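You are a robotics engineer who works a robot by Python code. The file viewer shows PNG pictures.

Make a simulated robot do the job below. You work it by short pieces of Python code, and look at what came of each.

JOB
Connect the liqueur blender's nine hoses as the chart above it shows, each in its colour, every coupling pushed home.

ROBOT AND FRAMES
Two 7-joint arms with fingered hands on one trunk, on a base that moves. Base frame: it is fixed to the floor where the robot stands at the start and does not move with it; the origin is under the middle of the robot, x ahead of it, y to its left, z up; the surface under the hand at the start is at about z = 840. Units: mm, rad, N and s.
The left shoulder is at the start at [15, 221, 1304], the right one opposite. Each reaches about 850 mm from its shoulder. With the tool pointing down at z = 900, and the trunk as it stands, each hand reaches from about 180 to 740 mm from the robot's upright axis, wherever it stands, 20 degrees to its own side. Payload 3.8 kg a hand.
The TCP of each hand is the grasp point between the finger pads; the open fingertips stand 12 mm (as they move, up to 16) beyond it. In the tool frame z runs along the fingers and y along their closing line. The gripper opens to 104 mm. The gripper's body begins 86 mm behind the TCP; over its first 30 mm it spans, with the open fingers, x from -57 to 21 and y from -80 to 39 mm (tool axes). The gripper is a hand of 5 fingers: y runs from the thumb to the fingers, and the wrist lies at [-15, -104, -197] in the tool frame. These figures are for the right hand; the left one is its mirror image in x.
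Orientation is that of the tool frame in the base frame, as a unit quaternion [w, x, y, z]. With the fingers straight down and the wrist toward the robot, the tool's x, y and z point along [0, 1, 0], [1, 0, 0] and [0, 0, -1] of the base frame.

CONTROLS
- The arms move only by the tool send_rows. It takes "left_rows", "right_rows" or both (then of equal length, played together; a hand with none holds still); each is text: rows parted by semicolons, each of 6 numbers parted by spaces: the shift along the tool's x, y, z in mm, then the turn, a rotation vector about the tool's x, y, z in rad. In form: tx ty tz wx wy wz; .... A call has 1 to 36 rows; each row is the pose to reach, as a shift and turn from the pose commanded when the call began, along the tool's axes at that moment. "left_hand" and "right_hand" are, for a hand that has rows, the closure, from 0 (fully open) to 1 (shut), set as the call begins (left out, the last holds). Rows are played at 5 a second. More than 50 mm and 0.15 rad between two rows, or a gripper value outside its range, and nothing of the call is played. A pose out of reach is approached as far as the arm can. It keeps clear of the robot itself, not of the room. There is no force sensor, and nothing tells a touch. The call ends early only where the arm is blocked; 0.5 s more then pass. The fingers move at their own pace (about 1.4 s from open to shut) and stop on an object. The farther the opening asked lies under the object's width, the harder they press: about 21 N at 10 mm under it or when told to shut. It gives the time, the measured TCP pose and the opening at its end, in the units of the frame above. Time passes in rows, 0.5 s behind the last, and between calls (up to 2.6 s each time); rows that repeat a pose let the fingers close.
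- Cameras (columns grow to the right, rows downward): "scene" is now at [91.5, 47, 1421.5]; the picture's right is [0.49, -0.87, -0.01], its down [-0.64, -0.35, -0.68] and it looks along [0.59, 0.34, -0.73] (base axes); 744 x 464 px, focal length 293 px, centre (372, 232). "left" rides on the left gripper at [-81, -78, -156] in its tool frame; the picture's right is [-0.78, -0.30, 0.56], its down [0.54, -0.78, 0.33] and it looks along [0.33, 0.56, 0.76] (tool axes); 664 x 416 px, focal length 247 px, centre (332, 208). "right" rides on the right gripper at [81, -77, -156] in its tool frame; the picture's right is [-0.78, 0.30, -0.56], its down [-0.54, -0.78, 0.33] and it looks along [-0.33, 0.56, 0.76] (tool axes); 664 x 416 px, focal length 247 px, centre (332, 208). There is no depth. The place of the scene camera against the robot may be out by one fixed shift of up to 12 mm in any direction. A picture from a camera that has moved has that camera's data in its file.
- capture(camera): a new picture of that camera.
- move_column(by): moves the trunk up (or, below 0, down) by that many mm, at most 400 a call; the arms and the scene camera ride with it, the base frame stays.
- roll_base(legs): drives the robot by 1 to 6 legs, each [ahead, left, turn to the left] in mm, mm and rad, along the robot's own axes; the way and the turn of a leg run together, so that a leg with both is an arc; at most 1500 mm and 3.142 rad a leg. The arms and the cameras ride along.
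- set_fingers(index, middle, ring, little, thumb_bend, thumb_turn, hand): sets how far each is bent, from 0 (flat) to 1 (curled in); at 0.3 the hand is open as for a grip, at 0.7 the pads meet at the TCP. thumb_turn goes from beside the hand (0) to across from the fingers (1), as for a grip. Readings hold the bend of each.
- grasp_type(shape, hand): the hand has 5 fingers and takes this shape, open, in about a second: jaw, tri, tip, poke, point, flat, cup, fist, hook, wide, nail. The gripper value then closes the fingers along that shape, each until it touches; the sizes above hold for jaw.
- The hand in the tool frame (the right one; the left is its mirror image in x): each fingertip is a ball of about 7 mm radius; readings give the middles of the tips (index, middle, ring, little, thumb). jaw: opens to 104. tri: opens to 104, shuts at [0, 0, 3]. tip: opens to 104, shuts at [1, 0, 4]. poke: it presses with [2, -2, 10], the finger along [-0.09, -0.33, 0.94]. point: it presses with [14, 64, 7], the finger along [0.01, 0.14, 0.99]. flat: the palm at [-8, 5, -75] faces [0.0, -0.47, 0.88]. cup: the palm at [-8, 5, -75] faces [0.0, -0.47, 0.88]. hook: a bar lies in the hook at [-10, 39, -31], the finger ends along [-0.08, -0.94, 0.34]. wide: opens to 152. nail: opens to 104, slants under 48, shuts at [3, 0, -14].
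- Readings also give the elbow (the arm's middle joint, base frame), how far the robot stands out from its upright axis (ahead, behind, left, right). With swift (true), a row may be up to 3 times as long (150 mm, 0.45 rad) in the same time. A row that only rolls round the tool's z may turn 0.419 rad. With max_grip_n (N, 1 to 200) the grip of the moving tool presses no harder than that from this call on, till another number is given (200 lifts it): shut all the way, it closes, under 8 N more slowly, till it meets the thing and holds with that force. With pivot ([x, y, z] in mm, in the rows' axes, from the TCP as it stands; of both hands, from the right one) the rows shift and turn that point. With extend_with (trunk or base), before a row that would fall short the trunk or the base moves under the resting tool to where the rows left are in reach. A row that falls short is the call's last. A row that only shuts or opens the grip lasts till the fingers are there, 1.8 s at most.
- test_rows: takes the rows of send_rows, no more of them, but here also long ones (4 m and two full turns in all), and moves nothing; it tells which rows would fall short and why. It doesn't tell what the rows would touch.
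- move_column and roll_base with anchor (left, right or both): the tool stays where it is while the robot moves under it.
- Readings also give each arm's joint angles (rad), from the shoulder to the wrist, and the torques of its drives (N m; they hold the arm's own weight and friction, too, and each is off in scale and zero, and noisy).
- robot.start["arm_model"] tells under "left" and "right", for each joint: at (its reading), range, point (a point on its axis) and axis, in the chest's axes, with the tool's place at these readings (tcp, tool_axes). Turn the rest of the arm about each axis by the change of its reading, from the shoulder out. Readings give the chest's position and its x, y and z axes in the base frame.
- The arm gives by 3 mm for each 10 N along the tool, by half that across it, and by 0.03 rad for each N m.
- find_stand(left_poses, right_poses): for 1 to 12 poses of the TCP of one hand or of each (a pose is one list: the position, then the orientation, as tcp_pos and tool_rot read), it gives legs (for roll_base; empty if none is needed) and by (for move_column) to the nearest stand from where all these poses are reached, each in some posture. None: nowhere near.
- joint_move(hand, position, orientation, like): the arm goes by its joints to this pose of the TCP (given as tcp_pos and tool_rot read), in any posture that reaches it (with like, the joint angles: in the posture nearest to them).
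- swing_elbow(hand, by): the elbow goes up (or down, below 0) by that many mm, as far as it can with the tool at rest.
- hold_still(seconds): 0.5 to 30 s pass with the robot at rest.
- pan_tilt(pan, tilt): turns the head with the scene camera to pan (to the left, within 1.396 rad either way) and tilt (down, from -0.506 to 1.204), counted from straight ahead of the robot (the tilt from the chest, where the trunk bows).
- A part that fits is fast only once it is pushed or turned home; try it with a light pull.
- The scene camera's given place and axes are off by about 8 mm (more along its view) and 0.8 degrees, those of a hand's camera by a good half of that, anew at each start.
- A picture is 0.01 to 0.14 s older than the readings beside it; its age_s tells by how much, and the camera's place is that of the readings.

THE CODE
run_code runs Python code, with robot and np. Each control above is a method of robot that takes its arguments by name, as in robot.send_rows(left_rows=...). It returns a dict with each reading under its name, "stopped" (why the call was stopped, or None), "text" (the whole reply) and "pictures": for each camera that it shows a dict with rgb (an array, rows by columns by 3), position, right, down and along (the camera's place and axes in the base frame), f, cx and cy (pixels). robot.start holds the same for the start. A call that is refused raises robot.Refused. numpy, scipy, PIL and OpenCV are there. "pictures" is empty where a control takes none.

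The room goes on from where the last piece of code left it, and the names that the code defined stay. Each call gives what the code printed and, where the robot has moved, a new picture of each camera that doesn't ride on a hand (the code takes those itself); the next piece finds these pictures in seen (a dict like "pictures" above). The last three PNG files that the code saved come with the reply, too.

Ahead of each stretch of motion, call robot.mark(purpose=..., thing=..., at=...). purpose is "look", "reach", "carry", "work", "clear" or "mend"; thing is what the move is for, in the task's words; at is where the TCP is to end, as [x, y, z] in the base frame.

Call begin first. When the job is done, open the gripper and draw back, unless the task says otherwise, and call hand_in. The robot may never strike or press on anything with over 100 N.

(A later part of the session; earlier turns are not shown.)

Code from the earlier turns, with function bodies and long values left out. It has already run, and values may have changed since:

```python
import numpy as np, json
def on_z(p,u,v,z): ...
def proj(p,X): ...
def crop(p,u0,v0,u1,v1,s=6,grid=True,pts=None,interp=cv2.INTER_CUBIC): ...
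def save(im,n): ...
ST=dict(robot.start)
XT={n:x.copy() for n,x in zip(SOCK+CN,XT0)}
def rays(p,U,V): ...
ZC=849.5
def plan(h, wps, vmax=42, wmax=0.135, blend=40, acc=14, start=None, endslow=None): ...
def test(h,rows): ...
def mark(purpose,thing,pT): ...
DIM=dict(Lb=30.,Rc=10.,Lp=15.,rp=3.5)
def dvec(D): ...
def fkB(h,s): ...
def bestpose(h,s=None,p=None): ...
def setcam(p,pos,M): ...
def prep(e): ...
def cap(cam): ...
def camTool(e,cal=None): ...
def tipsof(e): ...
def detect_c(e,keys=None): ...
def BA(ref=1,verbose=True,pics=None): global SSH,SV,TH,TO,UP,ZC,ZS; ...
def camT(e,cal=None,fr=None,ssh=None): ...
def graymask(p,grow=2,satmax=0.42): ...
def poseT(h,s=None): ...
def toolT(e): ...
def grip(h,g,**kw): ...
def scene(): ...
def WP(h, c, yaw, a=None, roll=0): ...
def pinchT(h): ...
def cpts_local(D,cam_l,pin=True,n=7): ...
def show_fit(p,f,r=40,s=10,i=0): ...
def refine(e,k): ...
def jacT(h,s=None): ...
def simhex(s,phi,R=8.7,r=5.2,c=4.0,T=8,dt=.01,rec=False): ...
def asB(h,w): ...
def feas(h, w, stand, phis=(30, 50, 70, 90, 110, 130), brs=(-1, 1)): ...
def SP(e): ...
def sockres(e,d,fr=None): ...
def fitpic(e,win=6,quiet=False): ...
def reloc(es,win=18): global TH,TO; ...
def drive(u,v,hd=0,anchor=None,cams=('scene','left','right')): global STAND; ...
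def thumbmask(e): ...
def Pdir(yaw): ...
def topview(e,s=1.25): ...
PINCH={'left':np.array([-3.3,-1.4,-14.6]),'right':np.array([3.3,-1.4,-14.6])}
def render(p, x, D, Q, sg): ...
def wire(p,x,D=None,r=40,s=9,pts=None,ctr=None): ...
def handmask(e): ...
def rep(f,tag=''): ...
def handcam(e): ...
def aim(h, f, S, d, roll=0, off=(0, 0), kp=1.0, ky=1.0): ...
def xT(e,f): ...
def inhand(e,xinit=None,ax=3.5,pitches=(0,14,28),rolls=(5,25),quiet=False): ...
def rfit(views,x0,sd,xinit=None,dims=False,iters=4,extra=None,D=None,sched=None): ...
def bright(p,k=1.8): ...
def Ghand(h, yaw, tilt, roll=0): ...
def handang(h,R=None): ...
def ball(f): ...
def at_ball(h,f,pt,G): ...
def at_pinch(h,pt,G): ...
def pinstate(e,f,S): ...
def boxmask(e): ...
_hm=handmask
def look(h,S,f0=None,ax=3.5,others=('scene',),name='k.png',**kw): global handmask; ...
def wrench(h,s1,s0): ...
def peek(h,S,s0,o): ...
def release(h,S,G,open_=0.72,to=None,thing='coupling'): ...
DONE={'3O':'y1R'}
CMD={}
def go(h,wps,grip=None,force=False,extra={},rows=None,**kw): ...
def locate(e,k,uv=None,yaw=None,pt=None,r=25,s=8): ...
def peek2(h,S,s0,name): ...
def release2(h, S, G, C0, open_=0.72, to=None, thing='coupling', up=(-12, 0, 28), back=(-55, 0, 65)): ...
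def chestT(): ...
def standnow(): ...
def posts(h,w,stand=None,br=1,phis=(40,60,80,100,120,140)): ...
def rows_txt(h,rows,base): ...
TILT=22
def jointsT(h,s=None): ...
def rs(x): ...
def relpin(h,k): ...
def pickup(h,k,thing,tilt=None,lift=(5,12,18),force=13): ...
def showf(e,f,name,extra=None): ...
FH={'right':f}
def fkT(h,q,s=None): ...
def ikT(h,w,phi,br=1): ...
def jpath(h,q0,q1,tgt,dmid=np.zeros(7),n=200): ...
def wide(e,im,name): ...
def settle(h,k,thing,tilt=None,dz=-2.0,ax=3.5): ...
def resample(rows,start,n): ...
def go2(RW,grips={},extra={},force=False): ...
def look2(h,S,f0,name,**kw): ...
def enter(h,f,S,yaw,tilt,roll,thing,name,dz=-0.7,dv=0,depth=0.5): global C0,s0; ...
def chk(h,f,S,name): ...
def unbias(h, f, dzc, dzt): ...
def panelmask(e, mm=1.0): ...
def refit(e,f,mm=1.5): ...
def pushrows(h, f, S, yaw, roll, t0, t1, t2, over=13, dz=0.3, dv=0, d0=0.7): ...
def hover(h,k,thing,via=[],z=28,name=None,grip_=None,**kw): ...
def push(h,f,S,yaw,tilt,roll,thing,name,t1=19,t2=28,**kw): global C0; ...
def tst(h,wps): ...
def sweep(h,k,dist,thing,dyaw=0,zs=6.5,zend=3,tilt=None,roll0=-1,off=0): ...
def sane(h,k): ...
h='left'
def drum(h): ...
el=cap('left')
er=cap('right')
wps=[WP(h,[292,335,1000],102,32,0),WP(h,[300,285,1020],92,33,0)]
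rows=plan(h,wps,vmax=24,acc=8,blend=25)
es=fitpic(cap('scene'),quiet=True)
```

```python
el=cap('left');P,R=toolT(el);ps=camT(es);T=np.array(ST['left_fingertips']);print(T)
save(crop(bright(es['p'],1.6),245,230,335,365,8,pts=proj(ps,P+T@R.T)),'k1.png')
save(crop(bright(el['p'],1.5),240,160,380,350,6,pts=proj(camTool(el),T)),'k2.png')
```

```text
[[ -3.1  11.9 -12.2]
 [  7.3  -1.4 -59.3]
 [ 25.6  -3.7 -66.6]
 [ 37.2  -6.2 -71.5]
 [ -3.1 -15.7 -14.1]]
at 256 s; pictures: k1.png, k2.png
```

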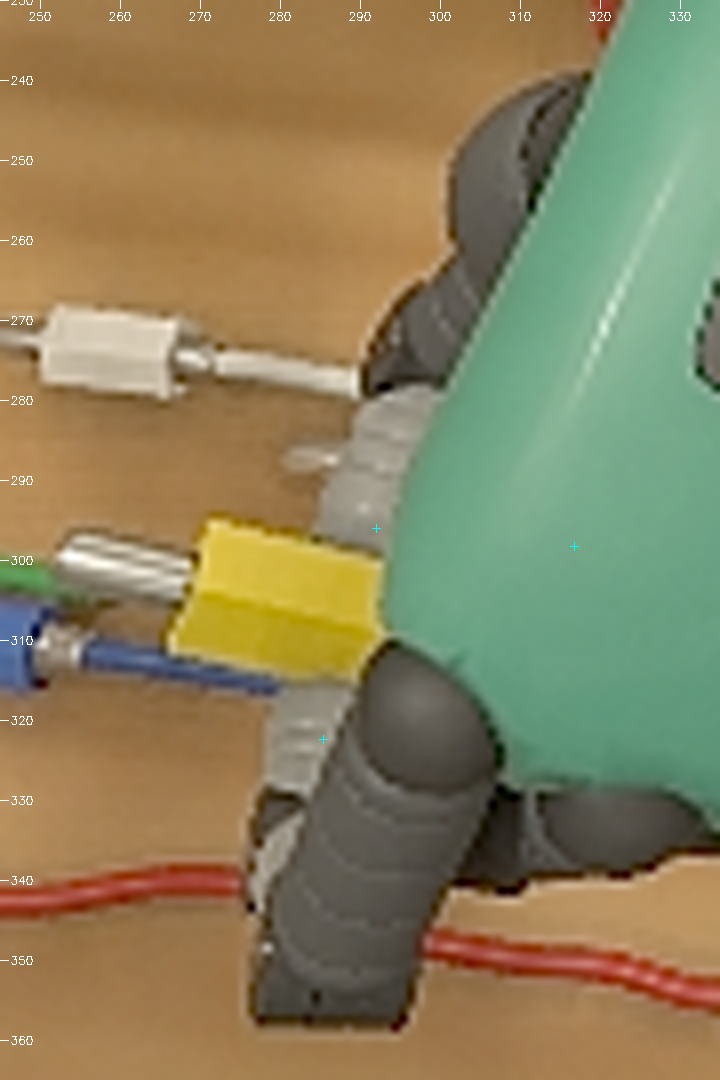

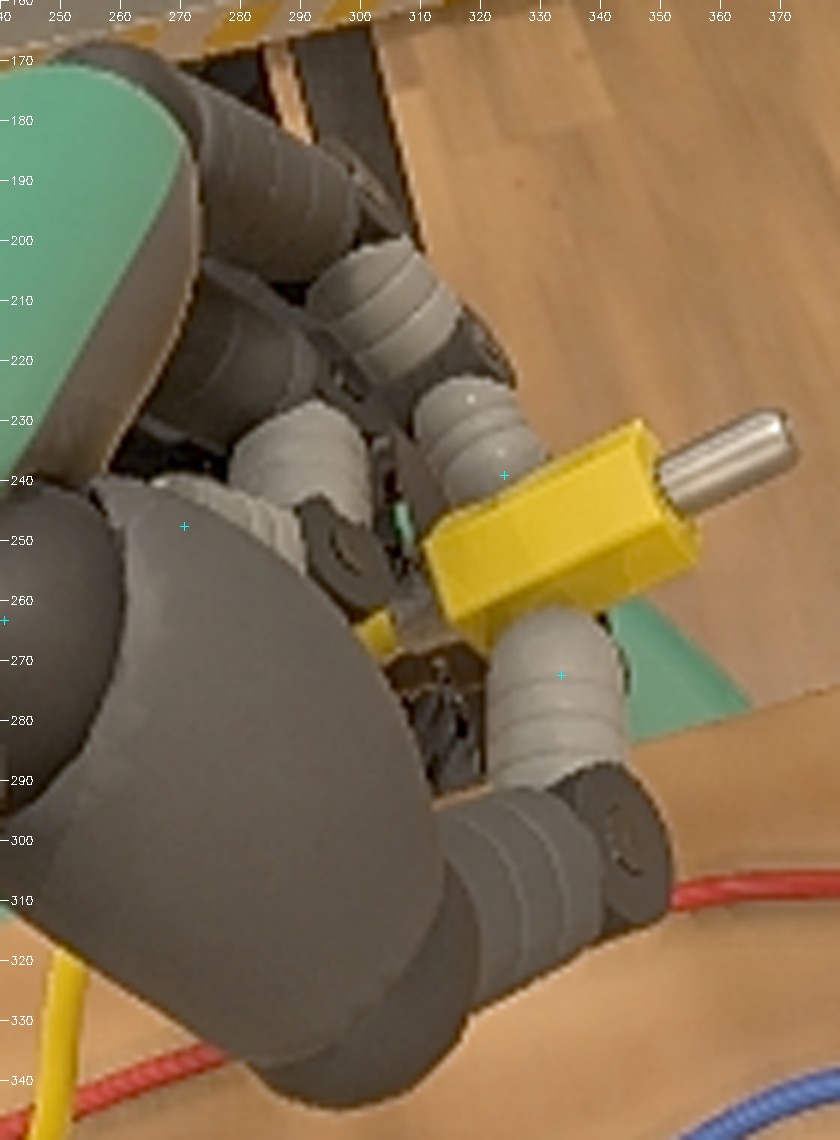

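```python
def tri(L):
    A=np.zeros((3,3));b=np.zeros(3);ds=[]
    for p,uv in L:
        d=rays(p,np.array(uv[0]),np.array(uv[1]));d=d/np.linalg.norm(d);M=np.eye(3)-np.outer(d,d);A+=M;b+=M@p['position'];ds.append((M,p['position']))
    x=np.linalg.solve(A,b);return x,[round(float(np.linalg.norm(M@(x-o))),1) for M,o in ds]
pl=camT(el);J={}
for n,a,b in(('ttip',(333.5,272.5),(291.5,295)),('itip',(323,238),(285.5,322)),('tIP',(335,305),(299,276)),('iDIP',(313,223),(285,335)),('iPIP',(296,199),(286,350))):
    x,r_=tri([(pl,a),(ps,b)]);J[n]=R.T@(x-P);print(n,J[n].round(1),r_)
f=inhand(el,pitches=(0,10),rolls=(5,25));FH['left']=f
x=xT(el,f);g=rfit([(pl,handmask(el),'left'),(ps,(np.indices((464,744))[1]>290),'scene')],x,np.array([3,3,3,.2,.2,.3]),iters=3);print('stereo diff',(g['x'][:3]-x[:3]).round(1),np.degrees(g['x'][3:]-x[3:]).round(1),g['rms'])
```

```text
ttip [ -4.  -16.2 -15.3] [0.2, 0.2]
itip [ -3.6  12.1 -14.1] [0.0, 0.0]
tIP [ -1.6 -37.3 -20.6] [0.8, 0.8]
iDIP [ -2.2  25.5 -18.6] [0.3, 0.3]
iPIP [ -2.8  42.1 -33.8] [0.2, 0.2]
   starts: [(15.3, 6, 11), (15.3, 6, 11), (15.3, 6, 11), (15.3, 6, 11)]
hand tip [35.9 -0.8  4.8] [ 6.  -0.4  1.7] ypr [-0.8  5.9 11.2] sd [0.1 0.2 0.3] [0.3 0.5 0.3] rms [15.3] 
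stereo diff [0.5 0.1 1. ] [ 0.1  0.3 -1. ] [15.283925501461988, 20.914926523099698]
at 256 s; pictures: none, as the robot has not moved
```

```python
S=XT['M2'].copy();ROLL=3;G=Ghand(h,0,21,ROLL)
mark('carry','yellow hose coupling',S+[-20,0,0])
go(h,[WP(h,[375,238,1015],60,30),WP(h,[495,216,985],24,26,2),at_ball(h,f,S+[-62,1,32],Ghand(h,3,22,ROLL)),at_ball(h,f,S+[-30,0,13],G)],vmax=30,acc=10,blend=35,endslow=(10,7))
f=look2(h,S,f,'y1k.png');print(ST[h+'_fingertips'][0],ST[h+'_fingertips'][4])
save(crop(bright(f['e']['p'],1.3),220,130,480,390,4),'y1l.png')
```

```text
left 19 rows; err [ 2.5 -1.  -0.3] [-0.09  0.04  0.02] sum [-10.6  11.9   3.5] width 8.0 q [ 1.57 -0.03 -1.97  1.09 -1.98  1.62 -0.24] elbow [ 397.  376. 1185.]
  left sockets ['M2'] rms 0.01 dp [ 0.5 -0.8 -0.1] [ 0.5  0.3 -0.2]
hand tip [37.   3.2  3.7] [7.3 1.  0. ] ypr [ 4.3  7.1 14.6] sd [0.1 0.2 0.4] [0.3 0.4 0.5] rms [19.2] 
  tip-socket [-22.    2.8  11.1] pin yaw,pitch [ 5.1 12.8] pinch-socket [-58.5  -0.5   4.5] hand [ 0.  21.   3.1]
[-3.2, 10.9, -13.5] [-4.8, -15.1, -13.5]
at 261 s; pictures: scene, y1k.png, y1l.png
```

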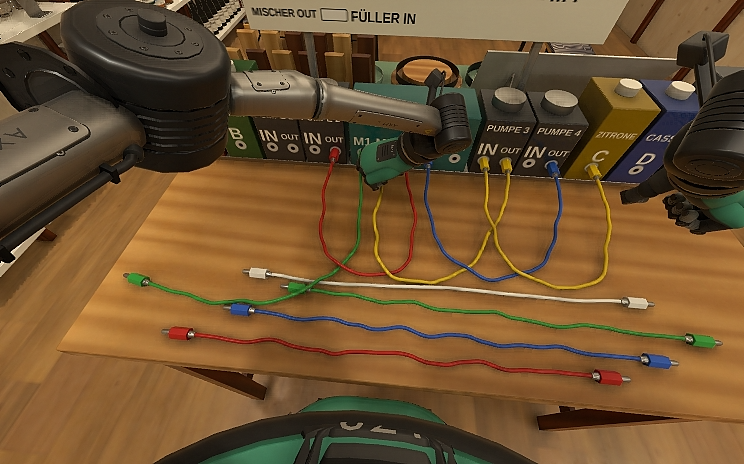

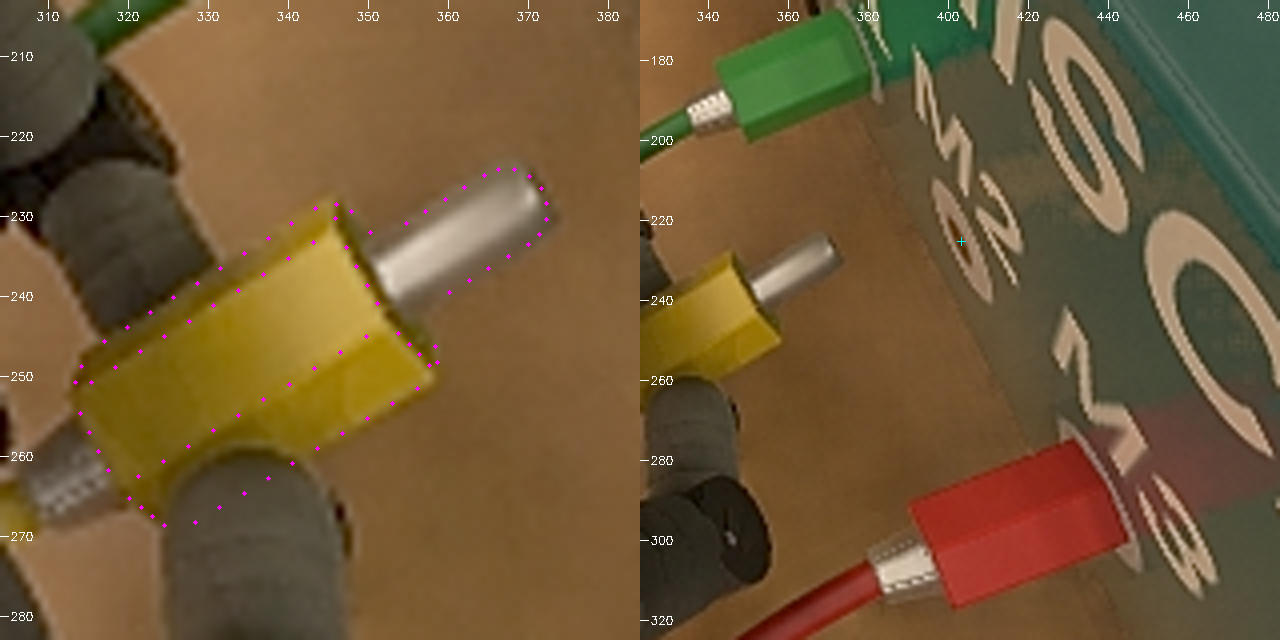

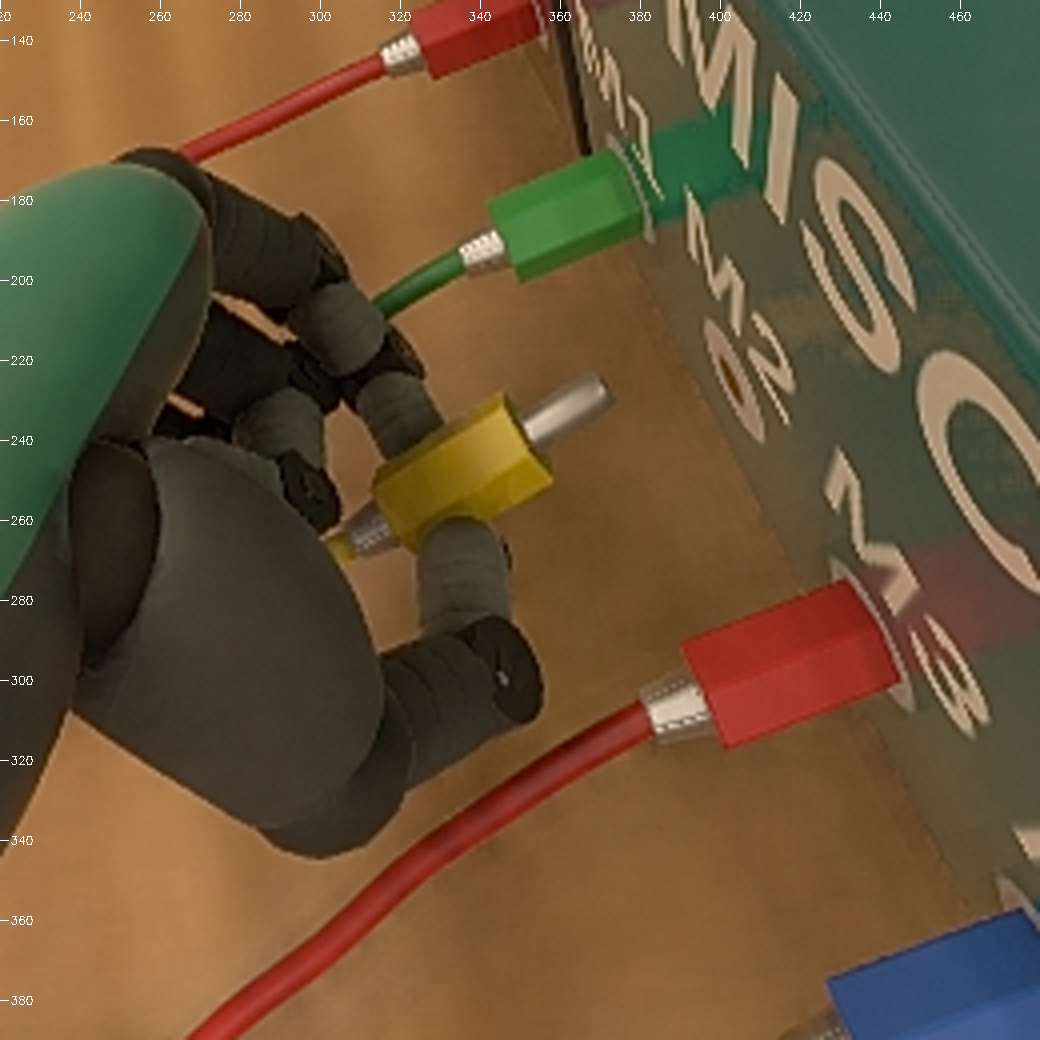

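```python
s0=dict(ST);mark('work','yellow hose coupling',S+[-20,0,0]);G=Ghand(h,-4,9,ROLL);dp0=f['e']['dp'].copy()
rows=plan(h,[at_ball(h,f,S+[-17,0,1.5],Ghand(h,-4,11,ROLL)),at_ball(h,f,S+[-10,0,0.2],G)],vmax=9,acc=4,blend=4,wmax=.08)
rows+=[at_ball(h,f,S+[d,0,0.2],G) for d in(-6.5,-3,-0.3,1.2)]
go(h,None,rows=rows)
e=cap(h);e['dp']=dp0;pinstate(e,f,S);print(wrench(h,ST,s0),ST[h+'_fingertips'][0],ST[h+'_fingertips'][4])
p=camT(e);save(np.concatenate([wire(bright(p,1.5),xT(e,f),None,40,8,pts=proj(p,S)),crop(bright(p,1.3),260,180,420,340,4)],1),'y1m.png')
```

```text
left 9 rows; err [-3.4 -0.3 -1.4] [ 0.24  0.05 -0.04] sum [-14.   11.6   2.1] width 9.0 q [ 1.42 -0.14 -1.72  0.71 -2.14  1.68 -0.69] elbow [ 386.  340. 1150.]
  tip-socket [ 2.3 -0.5 -1.2] pin yaw,pitch [0.3 0.9] pinch-socket [-35.   -1.1  -0.8] hand [-4.1  9.   2.8]
[ 4.7 -1.5  0.6] [-3.2, 10.9, -13.5] [-2.4, -15.3, -15.5]
at 263 s; pictures: scene, y1m.png
```

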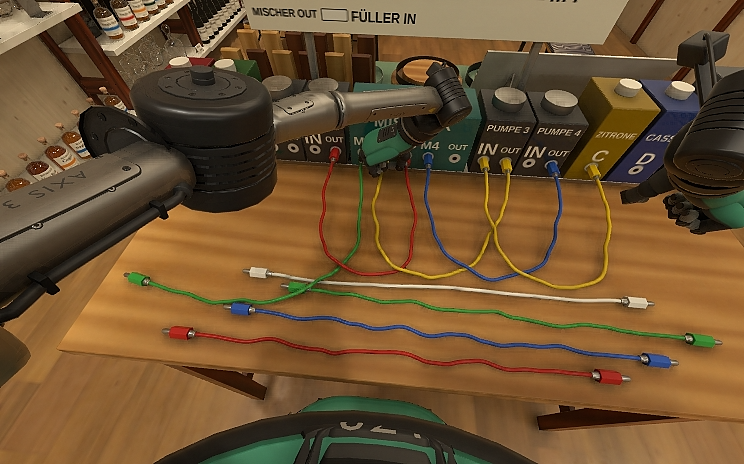

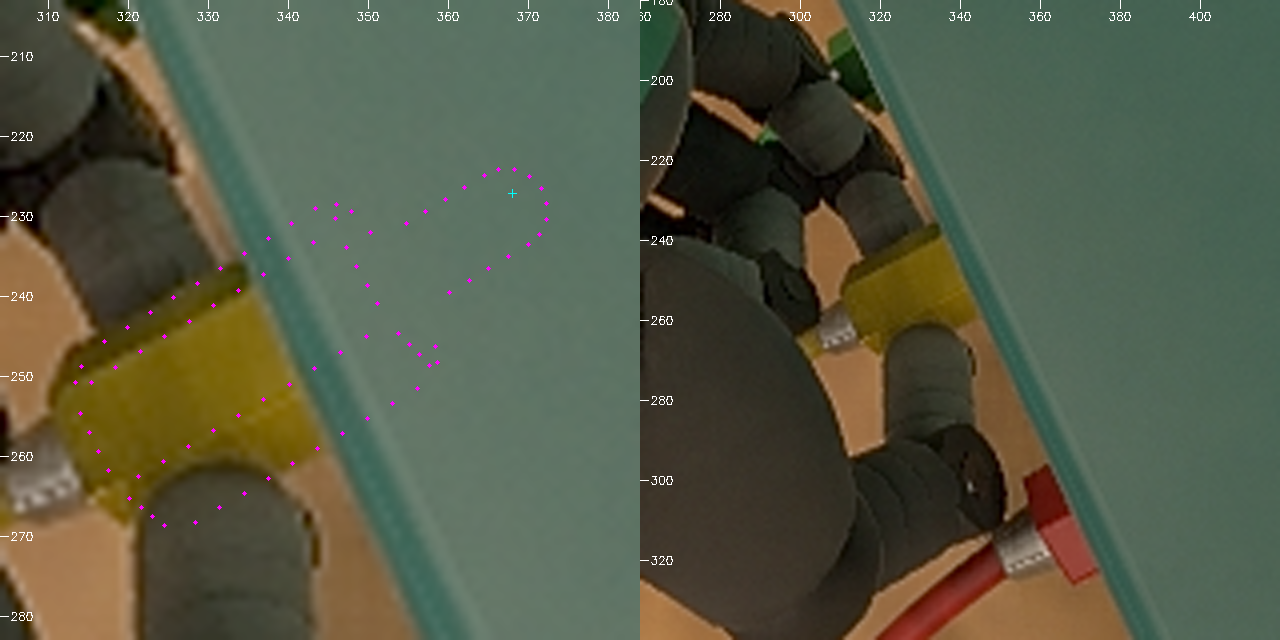

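```python
CAPS=[((-3.,-16,-15),(-1.6,-37.3,-20.6),7,8),((-1.6,-37.3,-20.6),(3,-44,-48),8,9),((-3.3,12,-13.5),(-2.2,25.5,-18.6),7,7),((-2.2,25.5,-18.6),(-2.8,42,-33.8),7,7.5),((-2.8,42,-33.8),(-3,36,-70),8,9)]
def clear(h,w,nbs):
    P,R=w;out=[]
    for a,b,ra,rb in CAPS:
        a=np.array(a,float);b=np.array(b,float)
        if h=='right':a=a*[-1,1,1];b=b*[-1,1,1]
        t=np.linspace(0,1,12)[:,None];X=P+(a+t*(b-a))@R.T;r=ra+t[:,0]*(rb-ra);m=99
        for Sn in nbs:
            D=X-Sn;rad=np.hypot(D[:,1],D[:,2])
            for u0,u1,rr in((-28,0,8.7),(-37,-28,5.5),(-50,-37,3.5)):
                da=np.maximum(u0-D[:,0],0);dr=rad-rr;d=np.where(da>0,np.hypot(da,np.maximum(dr,0)),dr);m=min(m,(d-r).min())
        out.append(m)
    return round(min(out[:2]),1),round(min(out[2:]),1)
nb=[XT['M1'],XT['M3']];print('now',clear(h,poseT(h),nb))
for dep in(1,5,9,12.5):
  print('ball depth',dep)
  for yaw in(-4,-9):
    for tilt in(3,8):
        print('  yaw',yaw,'tilt',tilt,[(r_,tuple(float(x) for x in clear(h,at_ball(h,f,S+[dep,0,0],Ghand(h,yaw,tilt,r_)),nb))) for r_ in(3,7,11,15)])
for tilt in(10,20,30,40):
    print('home, tilt',tilt,[(r_,tuple(float(x) for x in clear(h,at_pinch(h,S+[-18,-.5,0],Ghand(h,0,tilt,r_)),nb))) for r_ in(3,7,11,15)])
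```

```text
now (np.float64(-0.2), np.float64(1.8))
ball depth 1
  yaw -4 tilt 3 [(3, (2.8, 2.6)), (7, (5.4, 0.2)), (11, (7.6, -2.1)), (15, (9.9, -4.1))]
  yaw -4 tilt 8 [(3, (0.7, 1.0)), (7, (2.9, -0.9)), (11, (5.4, -2.4)), (15, (7.9, -5.1))]
  yaw -9 tilt 3 [(3, (5.7, 0.3)), (7, (8.0, -2.1)), (11, (10.5, -4.5)), (15, (13.1, -7.1))]
  yaw -9 tilt 8 [(3, (4.2, -2.0)), (7, (6.1, -4.2)), (11, (8.3, -6.3)), (15, (10.7, -7.5))]
ball depth 5
  yaw -4 tilt 3 [(3, (1.1, 2.0)), (7, (3.3, -0.5)), (11, (5.7, -3.2)), (15, (8.3, -5.9))]
  yaw -4 tilt 8 [(3, (-0.1, -0.4)), (7, (1.6, -2.9)), (11, (3.6, -5.4)), (15, (5.9, -7.4))]
  yaw -9 tilt 3 [(3, (5.0, 0.3)), (7, (6.8, -2.1)), (11, (9.0, -4.5)), (15, (11.3, -7.1))]
  yaw -9 tilt 8 [(3, (3.6, -2.2)), (7, (5.5, -4.5)), (11, (7.3, -6.9)), (15, (9.3, -9.5))]
ball depth 9
  yaw -4 tilt 3 [(3, (-0.3, 2.0)), (7, (2.2, -0.5)), (11, (4.9, -3.2)), (15, (7.6, -5.9))]
  yaw -4 tilt 8 [(3, (-2.3, -0.4)), (7, (-0.1, -2.9)), (11, (2.3, -5.5)), (15, (4.8, -8.3))]
  yaw -9 tilt 3 [(3, (2.9, 0.3)), (7, (5.2, -2.1)), (11, (7.6, -4.5)), (15, (10.1, -7.1))]
  yaw -9 tilt 8 [(3, (1.6, -2.2)), (7, (3.4, -4.5)), (11, (5.5, -6.9)), (15, (7.8, -9.5))]
ball depth 12.5
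  yaw -4 tilt 3 [(3, (-0.4, 2.0)), (7, (2.2, -0.5)), (11, (4.8, -3.2)), (15, (7.6, -5.9))]
  yaw -4 tilt 8 [(3, (-2.6, -0.4)), (7, (-0.3, -2.9)), (11, (2.2, -5.5)), (15, (4.7, -8.3))]
  yaw -9 tilt 3 [(3, (2.2, 0.3)), (7, (4.6, -2.1)), (11, (7.1, -4.5)), (15, (9.8, -7.1))]
  yaw -9 tilt 8 [(3, (0.5, -2.2)), (7, (2.5, -4.5)), (11, (4.7, -6.9)), (15, (7.2, -9.5))]
home, tilt 10 [(3, (-3.3, -1.2)), (7, (-1.4, -3.9)), (11, (0.8, -6.7)), (15, (3.2, -9.7))]
home, tilt 20 [(3, (-3.7, -1.8)), (7, (-1.8, -4.5)), (11, (0.4, -7.3)), (15, (2.7, -10.6))]
home, tilt 30 [(3, (-4.1, -2.7)), (7, (-2.3, -5.5)), (11, (-0.2, -8.4)), (15, (2.1, -11.2))]
home, tilt 40 [(3, (-4.5, -4.0)), (7, (-2.8, -6.2)), (11, (-0.9, -7.3)), (15, (1.4, -10.3))]
at 263 s; pictures: none, as the robot has not moved
```

```python
mark('mend','yellow hose coupling',S+[-57,0,1]);G=Ghand(h,-5,6,ROLL)
go(h,[at_ball(h,f,S+[-10,0,0],Ghand(h,-4.5,8,ROLL)),at_ball(h,f,S+[-27,0,0],G)],vmax=9,acc=4,blend=4,wmax=.08)
e=cap(h);e['dp']=dp0;bm=boxmask(e);handmask=lambda x:_hm(x)|bm
try:f=inhand(e,f['x'],pitches=(3,13),rolls=(5,25))
finally:handmask=_hm
f['e']=e;pinstate(e,f,S);print(ST[h+'_fingertips'][0],ST[h+'_fingertips'][4])
p=camT(e);save(np.concatenate([wire(bright(p,1.5),xT(e,f),None,40,8,pts=proj(p,S)),crop(bright(p,1.3),260,180,420,340,4)],1),'y1n.png')
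```

```text
left 5 rows; err [ 1.3 -0.3  2.1] [-0.32  0.14  0.17] sum [-12.7  11.3   4.2] width 8.8 q [ 1.44 -0.06 -1.7   0.89 -2.1   1.75 -0.65] elbow [ 397.  367. 1153.]
   starts: [(12.2, 9, 20), (12.2, 9, 20), (12.2, 9, 20), (12.2, 9, 20), (12.3, 9, 20)]
hand tip [35.1  2.5  5.5] [5.5 0.7 1.1] ypr [ 3.6  8.5 19.7] sd [0.1 0.2 0.4] [0.3 0.5 0.6] rms [12.3] 
  tip-socket [-23.3  -0.4   4.4] pin yaw,pitch [-1.3 -0.8] pinch-socket [-58.9   0.    4.6] hand [-4.8  5.9  3.4]
[-3.2, 10.9, -13.5] [-4.4, -15.3, -13.9]
at 264 s; pictures: scene, y1n.png
```

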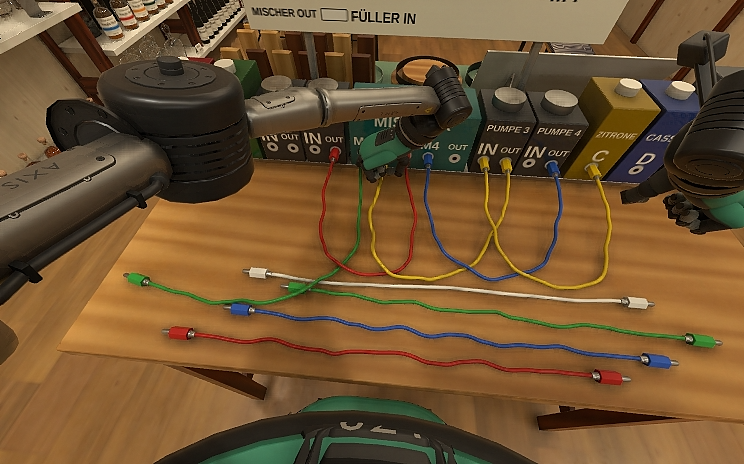

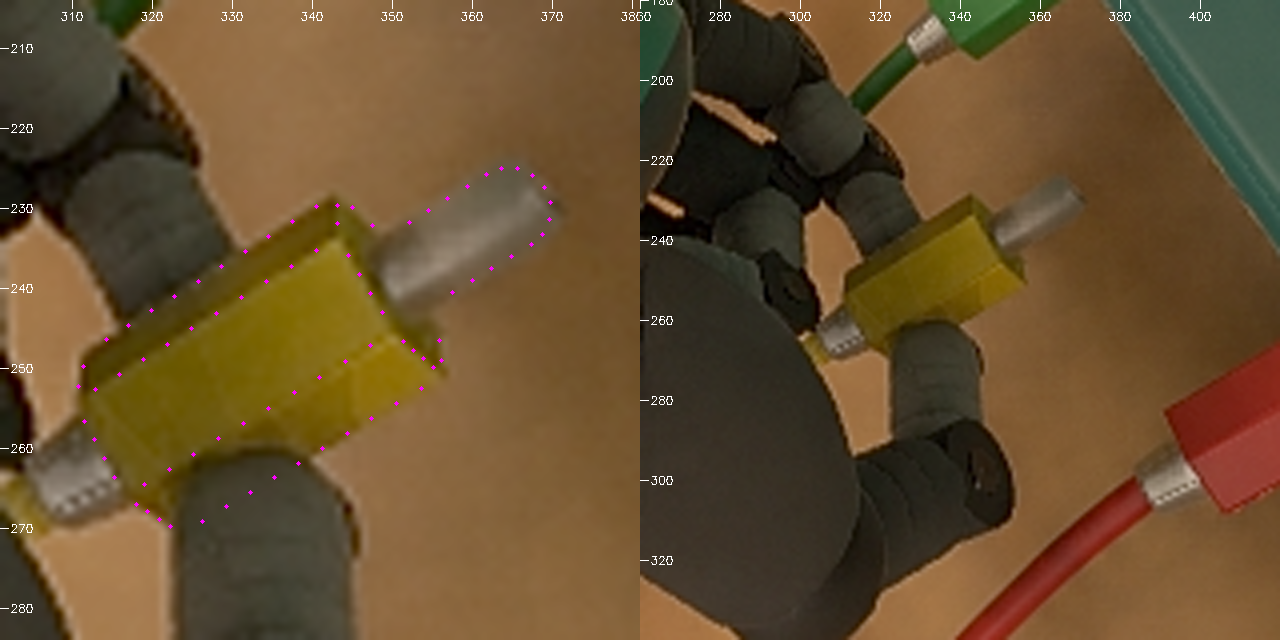

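```python
def nbfit(e,names,show=None):
    p=camT(e);h=e['cam'];m=handmask(e)|boxmask(e);ims=[];out=[]
    for n in names:
        x0=np.r_[XT[n]-[14,0,0],0,0,0];C=[]
        for rl in(0,.35,.7):
            xi=x0.copy();xi[5]=rl;D=dict(DIM);D['Lp']=0.5
            C.append(rfit([(p,m|panelmask(e,3),h)],xi,np.array([3,3,.01,.002,.002,1]),iters=3,D=D))
        g=min(C,key=lambda g:g['rms'][0]);print(n,'offset',(g['x'][:3]-x0[:3]).round(1),'roll',np.degrees(g['x'][5]).round(),np.round(g['rms'],1));out.append(g['x'][:3]-x0[:3])
        ims.append(wire(bright(p,1.5),g['x'],None,36,8,pts=proj(p,np.array([XT[n]-[d,0,0] for d in(28,37)])),ctr=proj(p,XT[n]-[24,0,0])))
    if show:save(np.concatenate(ims,1),show)
    return out
nbfit(e,['M1','M3'],'y1o.png')
```

```text
M1 offset [-0.  0.  0.] roll 40.0 [13.8]
M3 offset [-0.1  0.3  0. ] roll 39.0 [15.5]
at 264 s; pictures: y1o.png
```

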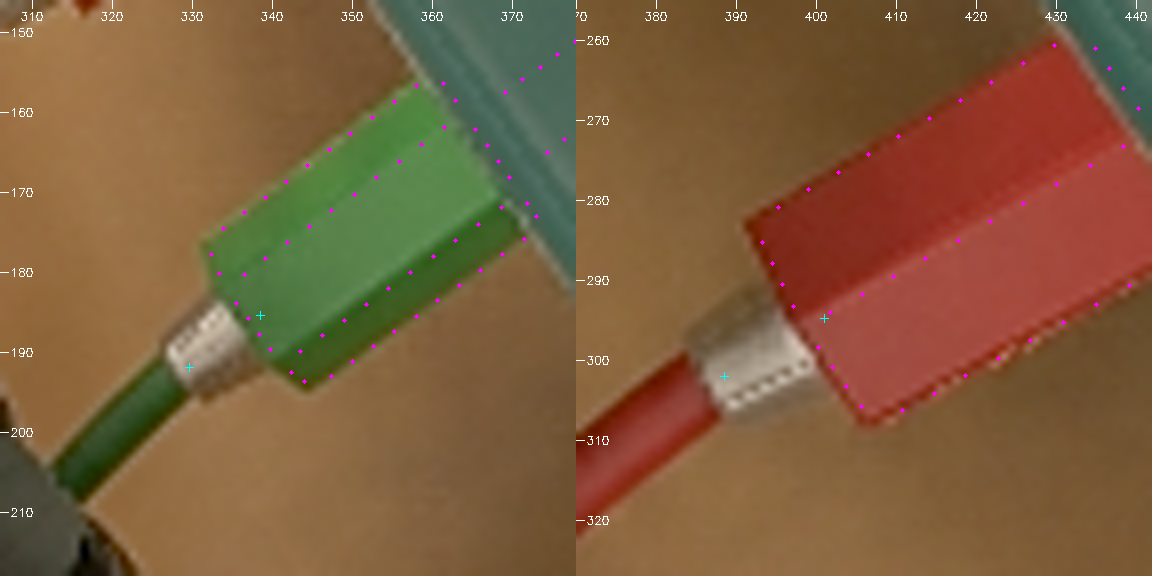

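```python
mark('work','yellow hose coupling',S+[-20,0,0]);G=Ghand(h,-4.5,6,ROLL)
go(h,[at_ball(h,f,S+[-15,0,0],G),at_ball(h,f,S+[-8,0,0],G)],vmax=7,acc=4,blend=4)
e=cap(h);e['dp']=dp0;pinstate(e,f,S);s0=dict(ST)
go(h,None,rows=[at_ball(h,f,S+[d,0,-0.2],G) for d in(-5.5,-2.5,0.3,2.0)])
e=cap(h);e['dp']=dp0;pinstate(e,f,S);print(wrench(h,ST,s0),ST[h+'_fingertips'][0],ST[h+'_fingertips'][4],clear(h,poseT(h),nb))
p=camT(e);save(np.concatenate([wire(bright(p,1.5),xT(e,f),None,40,8,pts=proj(p,S)),crop(bright(p,1.3),260,180,420,340,4)],1),'y1p.png')
```

```text
left 5 rows; err [ 0.1 -0.2 -1.8] [ 0.31 -0.24 -0.23] sum [-12.6  11.1   2.4] width 8.8 q [ 1.43 -0.14 -1.72  0.7  -2.11  1.7  -0.73] elbow [ 389.  340. 1153.]
  tip-socket [-4.  -0.2 -1.9] pin yaw,pitch [-1.3 -0.4] pinch-socket [-39.6   0.2  -1.9] hand [-4.8  6.2  2.7]
left 4 rows; err [-2.5 -1.   1.5] [-0.21  0.14  0.39] sum [-15.1  10.1   3.9] width 8.8 q [ 1.43 -0.2  -1.71  0.58 -2.1   1.68 -0.78] elbow [ 381.  327. 1152.]
  tip-socket [ 3.9 -1.1  1.3] pin yaw,pitch [-0.7 -0.7] pinch-socket [-31.7  -1.    1.5] hand [-4.2  5.9  3.2]
[ 3.3  0.3 -0.7] [-4.9, 10.1, -12.9] [-2.9, -14.8, -14.1] (np.float64(0.8), np.float64(0.8))
at 267 s; pictures: scene, y1p.png
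```

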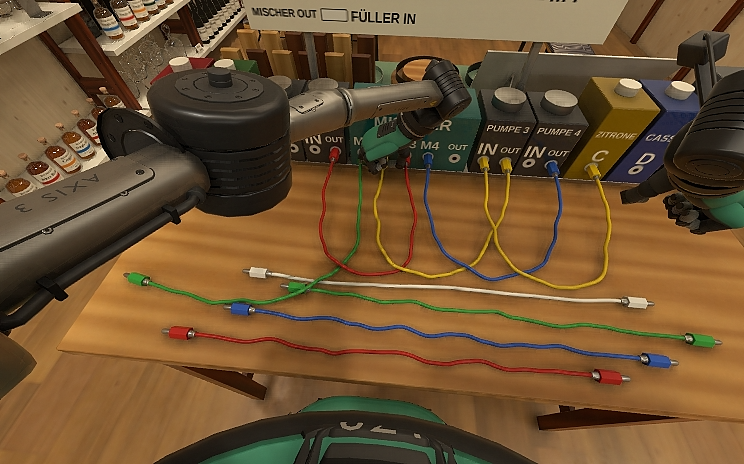

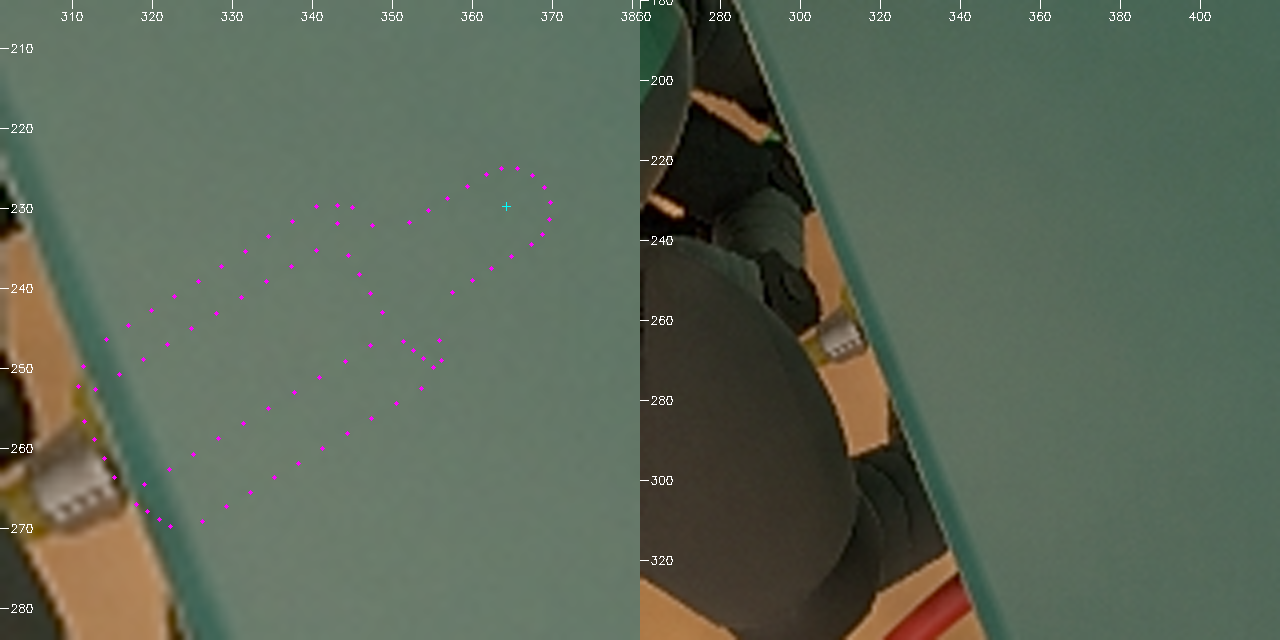

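```python
C0=CMD[h]+np.array([2,0,0]);mark('work','yellow hose coupling',S+[-15,0,0])
rows=[at_pinch(h,S+[u_,-.6,1.8],Ghand(h,y_,t_,4)) for u_,y_,t_ in((-29,-4,7),(-25.5,-4,9),(-21.5,-3.5,12),(-17.5,-3,15),(-13.5,-3,17),(-10,-3,19),(-8,-3,20))]
go(h,None,rows=rows,grip=1.0,extra=dict(max_grip_n=200))
e=peek2(h,S,s0,'y1q.png');e['dp']=dp0;p=camT(e);x=np.r_[S-[14,0,0],0,0,.6]
save(np.concatenate([wire(bright(p,1.5),x,None,40,8,pts=proj(p,np.array([S-[d,0,0] for d in(28,37)]))),crop(bright(p,1.3),260,180,420,340,4)],1),'y1r.png')
```

```text
left 7 rows; err [-12.4   0.9   1.3] [0.11 0.46 0.17] sum [-27.5  11.    5.2] width 8.2 q [ 1.4  -0.09 -1.7   0.8  -2.27  1.61 -0.52] elbow [ 386.  356. 1145.]
pinch-socket [-20.1  -0.3   2.8] force [30.5 -1.9  1.1] w 8.2 [-3.2, 11.3, -12.8] [2.0, -14.3, -15.5]
at 269 s; pictures: scene, y1q.png, y1r.png
```

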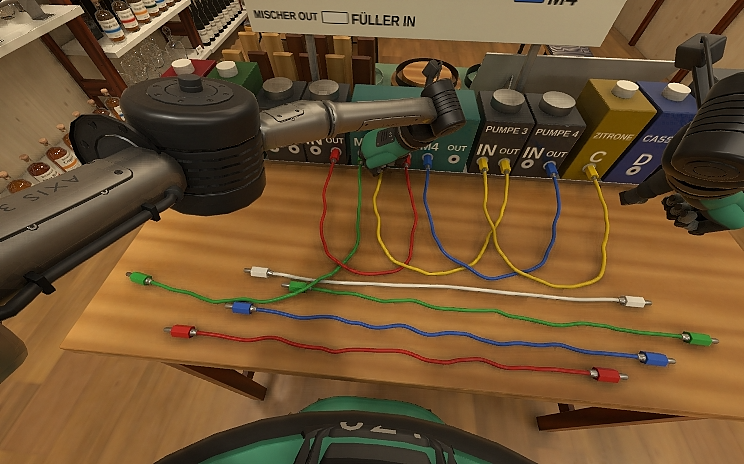

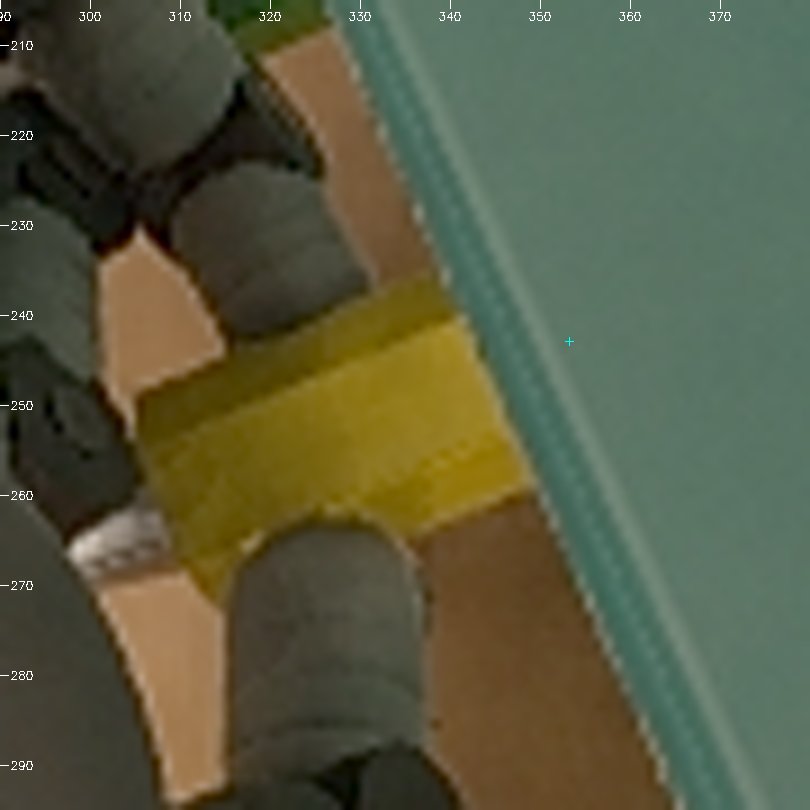

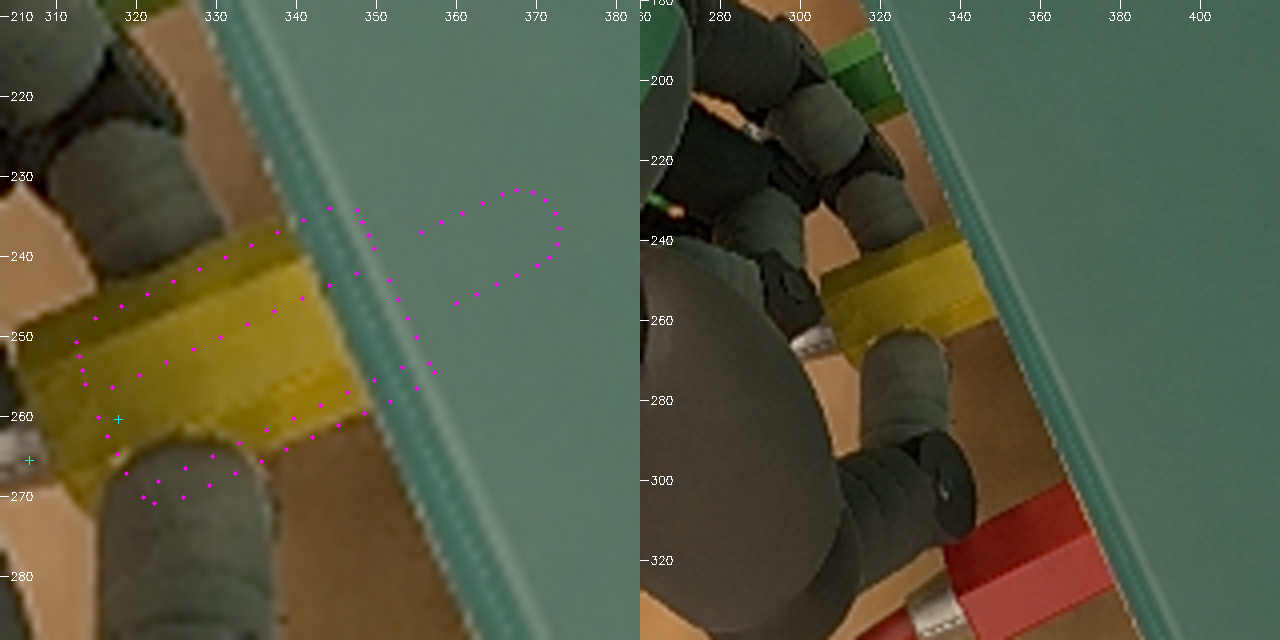

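```python
pc=pinchT(h)
go(h,None,rows=[at_pinch(h,pc+[d,0,z_],Ghand(h,y_,t_,r_)) for d,z_,y_,t_,r_ in((1.5,.2,-2.5,20,5.5),(4,.3,-2,20,6.5),(6.5,.3,-2,21,6.5))])
e=peek2(h,S,s0,'y1s.png');e['dp']=dp0;p=camT(e);x=np.r_[S-[14,0,0],0,0,.35]
save(np.concatenate([wire(bright(p,1.5),x,None,40,8,pts=proj(p,np.array([S-[d,0,0] for d in(28,37)]))),crop(bright(p,1.3),260,180,420,340,4,pts=proj(p,np.array([XT[n]-[28,0,0] for n in('M1','M2','M3')])))],1),'y1t.png')
```

```text
left 3 rows; err [-2.3 -1.1 -0.5] [ 0.53 -0.11  0.21] sum [-29.8   9.9   4.7] width 7.5 q [ 1.4  -0.09 -1.69  0.79 -2.27  1.59 -0.5 ] elbow [ 390.  358. 1145.]
pinch-socket [-15.2  -1.3   2.3] force [31.3 -2.7 -1. ] w 7.5 [-3.4, 10.6, -12.0] [2.0, -14.3, -15.5]
at 270 s; pictures: scene, y1s.png, y1t.png
```

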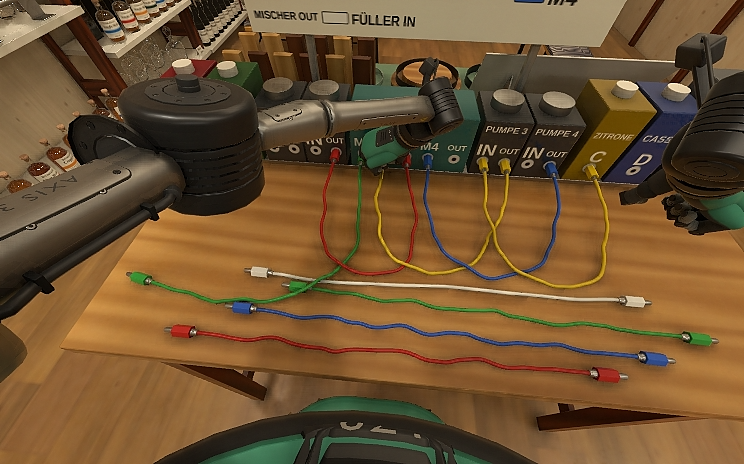

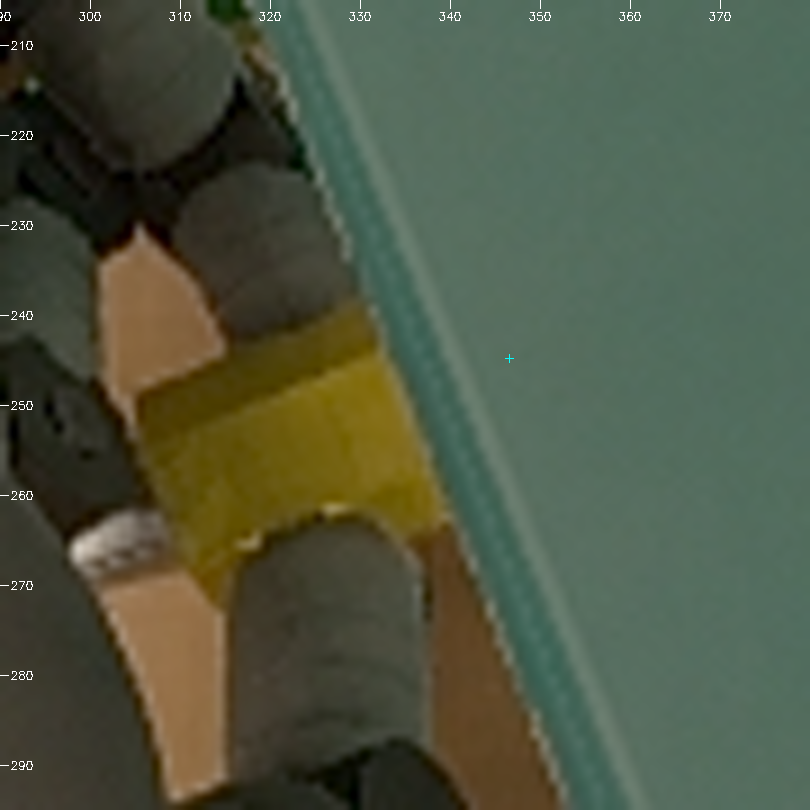

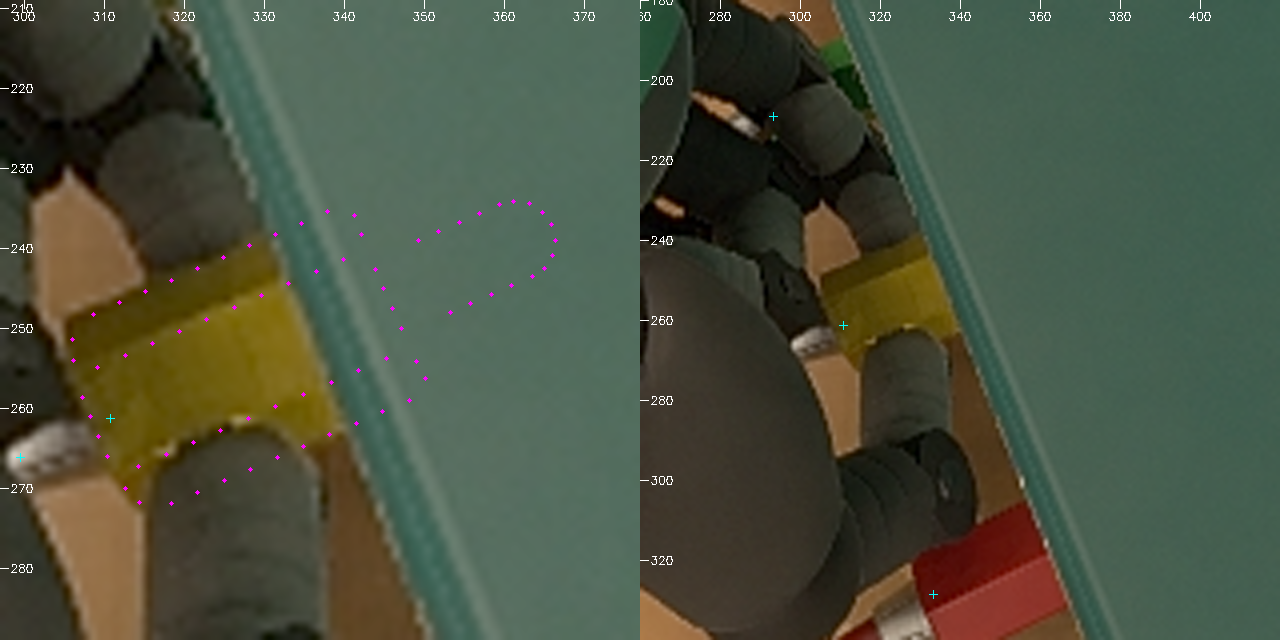

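```python
DONE['M2']='y1L';k='g1L'
es=fitpic(cap('scene'),quiet=True);im1=locate(es,k,pt=(385,613),yaw=72,r=20,s=16);save(im1,'g2a.png')
def release3(h,S,G,C0,open_=0.82,to=None,thing='coupling'):
    pc=pinchT(h);d=CMD[h]-C0;d[1:]*=.3;end=(to[-1][0]+to[-1][1]@PINCH[h]) if to else pc+[-55,0,65];mark('clear',thing,end)
    rows=[at_pinch(h,pc+[x,0,z]-d*w,G) for x,z,w in((0,0,.4),(0,.8,.1),(-1,2.5,0),(-2,5,0),(-2.5,9,0))]
    rows+=plan(h,[at_pinch(h,pc+[-8,0,30],G),at_pinch(h,pc+[-50,0,65],G)]+(to or []),start=rows[-1],vmax=36,acc=9,blend=12)
    go(h,None,rows=[(p+d,R) for p,R in rows],grip=open_)
release3(h,S,Ghand(h,-2,21,6),np.array([-13.,10.5,3.5]),to=[WP(h,[590,300,975],15,24,4)],thing='yellow hose coupling')
e=fitpic(cap(h));nbfit(e,['M1','M2','M3'],'g2b.png')
```

```text
g1L [384.8 610.  849.1] yaw 77.6 moved [-284.    88.1] rms [12.1]
left 14 rows; err [13.2  2.7 -2.1] [-0.8  -0.53 -0.6 ] sum [-16.6  12.6   2.6] width 18.7 q [ 1.73  0.35 -1.88  1.63 -1.9   1.85  0.09] elbow [ 394.  485. 1232.]
  left sockets ['B', '1I', '1O', '2I'] rms 0.06 dp [ 0.3 -0.3  0.5] [1.  1.4 2.8]
M1 offset [-0.4  0.2 -0. ] roll -18.0 [10.3]
M2 offset [ 0.3 -0.3  0. ] roll 16.0 [13.3]
Traceback (most recent call last):
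  File "code154", line 9, in <module>
    e=fitpic(cap(h));nbfit(e,['M1','M2','M3'],'g2b.png')
                     ~~~~~^^^^^^^^^^^^^^^^^^^^^^^^^^^^^^
  File "code150", line 8, in nbfit
    g=min(C,key=lambda g:g['rms'][0]);print(n,'offset',(g['x'][:3]-x0[:3]).round(1),'roll',np.degrees(g['x'][5]).round(),np.round(g['rms'],1));out.append(g['x'][:3]-x0[:3])
  File "code150", line 8, in <lambda>
    g=min(C,key=lambda g:g['rms'][0]);print(n,'offset',(g['x'][:3]-x0[:3]).round(1),'roll',np.degrees(g['x'][5]).round(),np.round(g['rms'],1));out.append(g['x'][:3]-x0[:3])
                         ~~~~~~~~^^^
IndexError: list index out of range
at 273 s; pictures: scene, g2a.png
```

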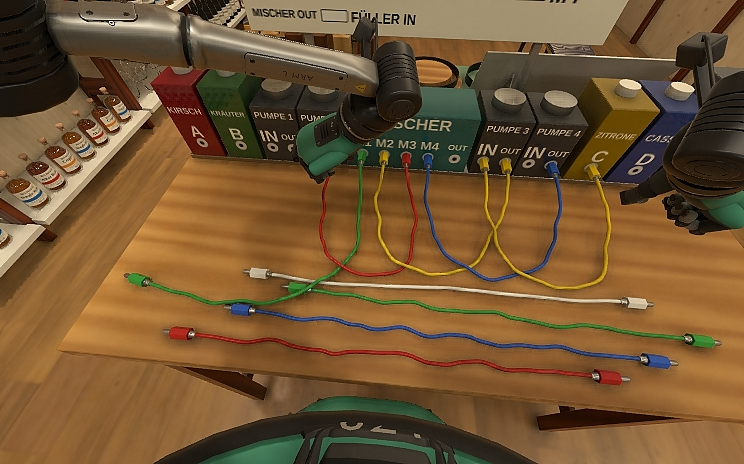

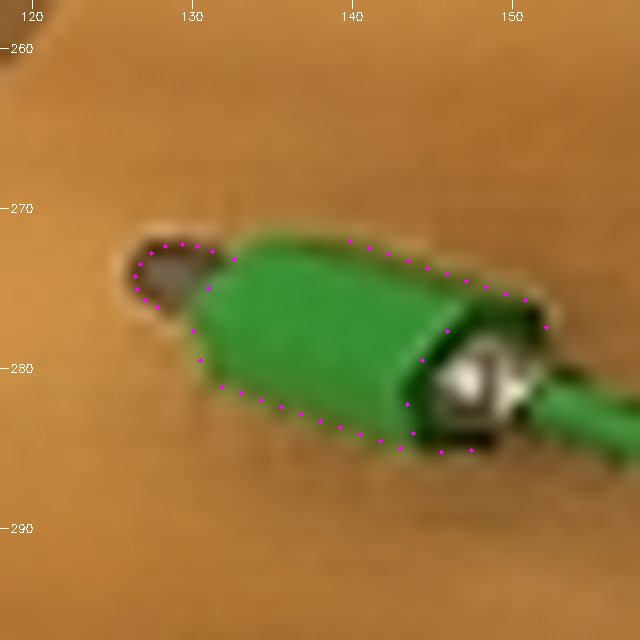

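```python
e=hover(h,k,'green hose coupling',via=[WP(h,[470,500,960],55,23)],name='g2c.png',grip_=0.72,extra=dict(max_grip_n=5))
```

```text
left 13 rows; err [-1.4  0.7  1. ] [0.31 0.15 0.05] sum [-18.   13.3   3.6] width 29.4 q [ 1.78  1.15 -2.28  1.89 -1.66  1.76  0.66] elbow [ 249.  668. 1218.]
g1L [385.9 609.3 849.1] yaw 77.6 moved [ 1.1 -0.7] rms [11.4]
coupling from pinch: ahead 3.0 left -2.2 up -28.8; yaw diff -0.0
at 276 s; pictures: scene, g2c.png
```

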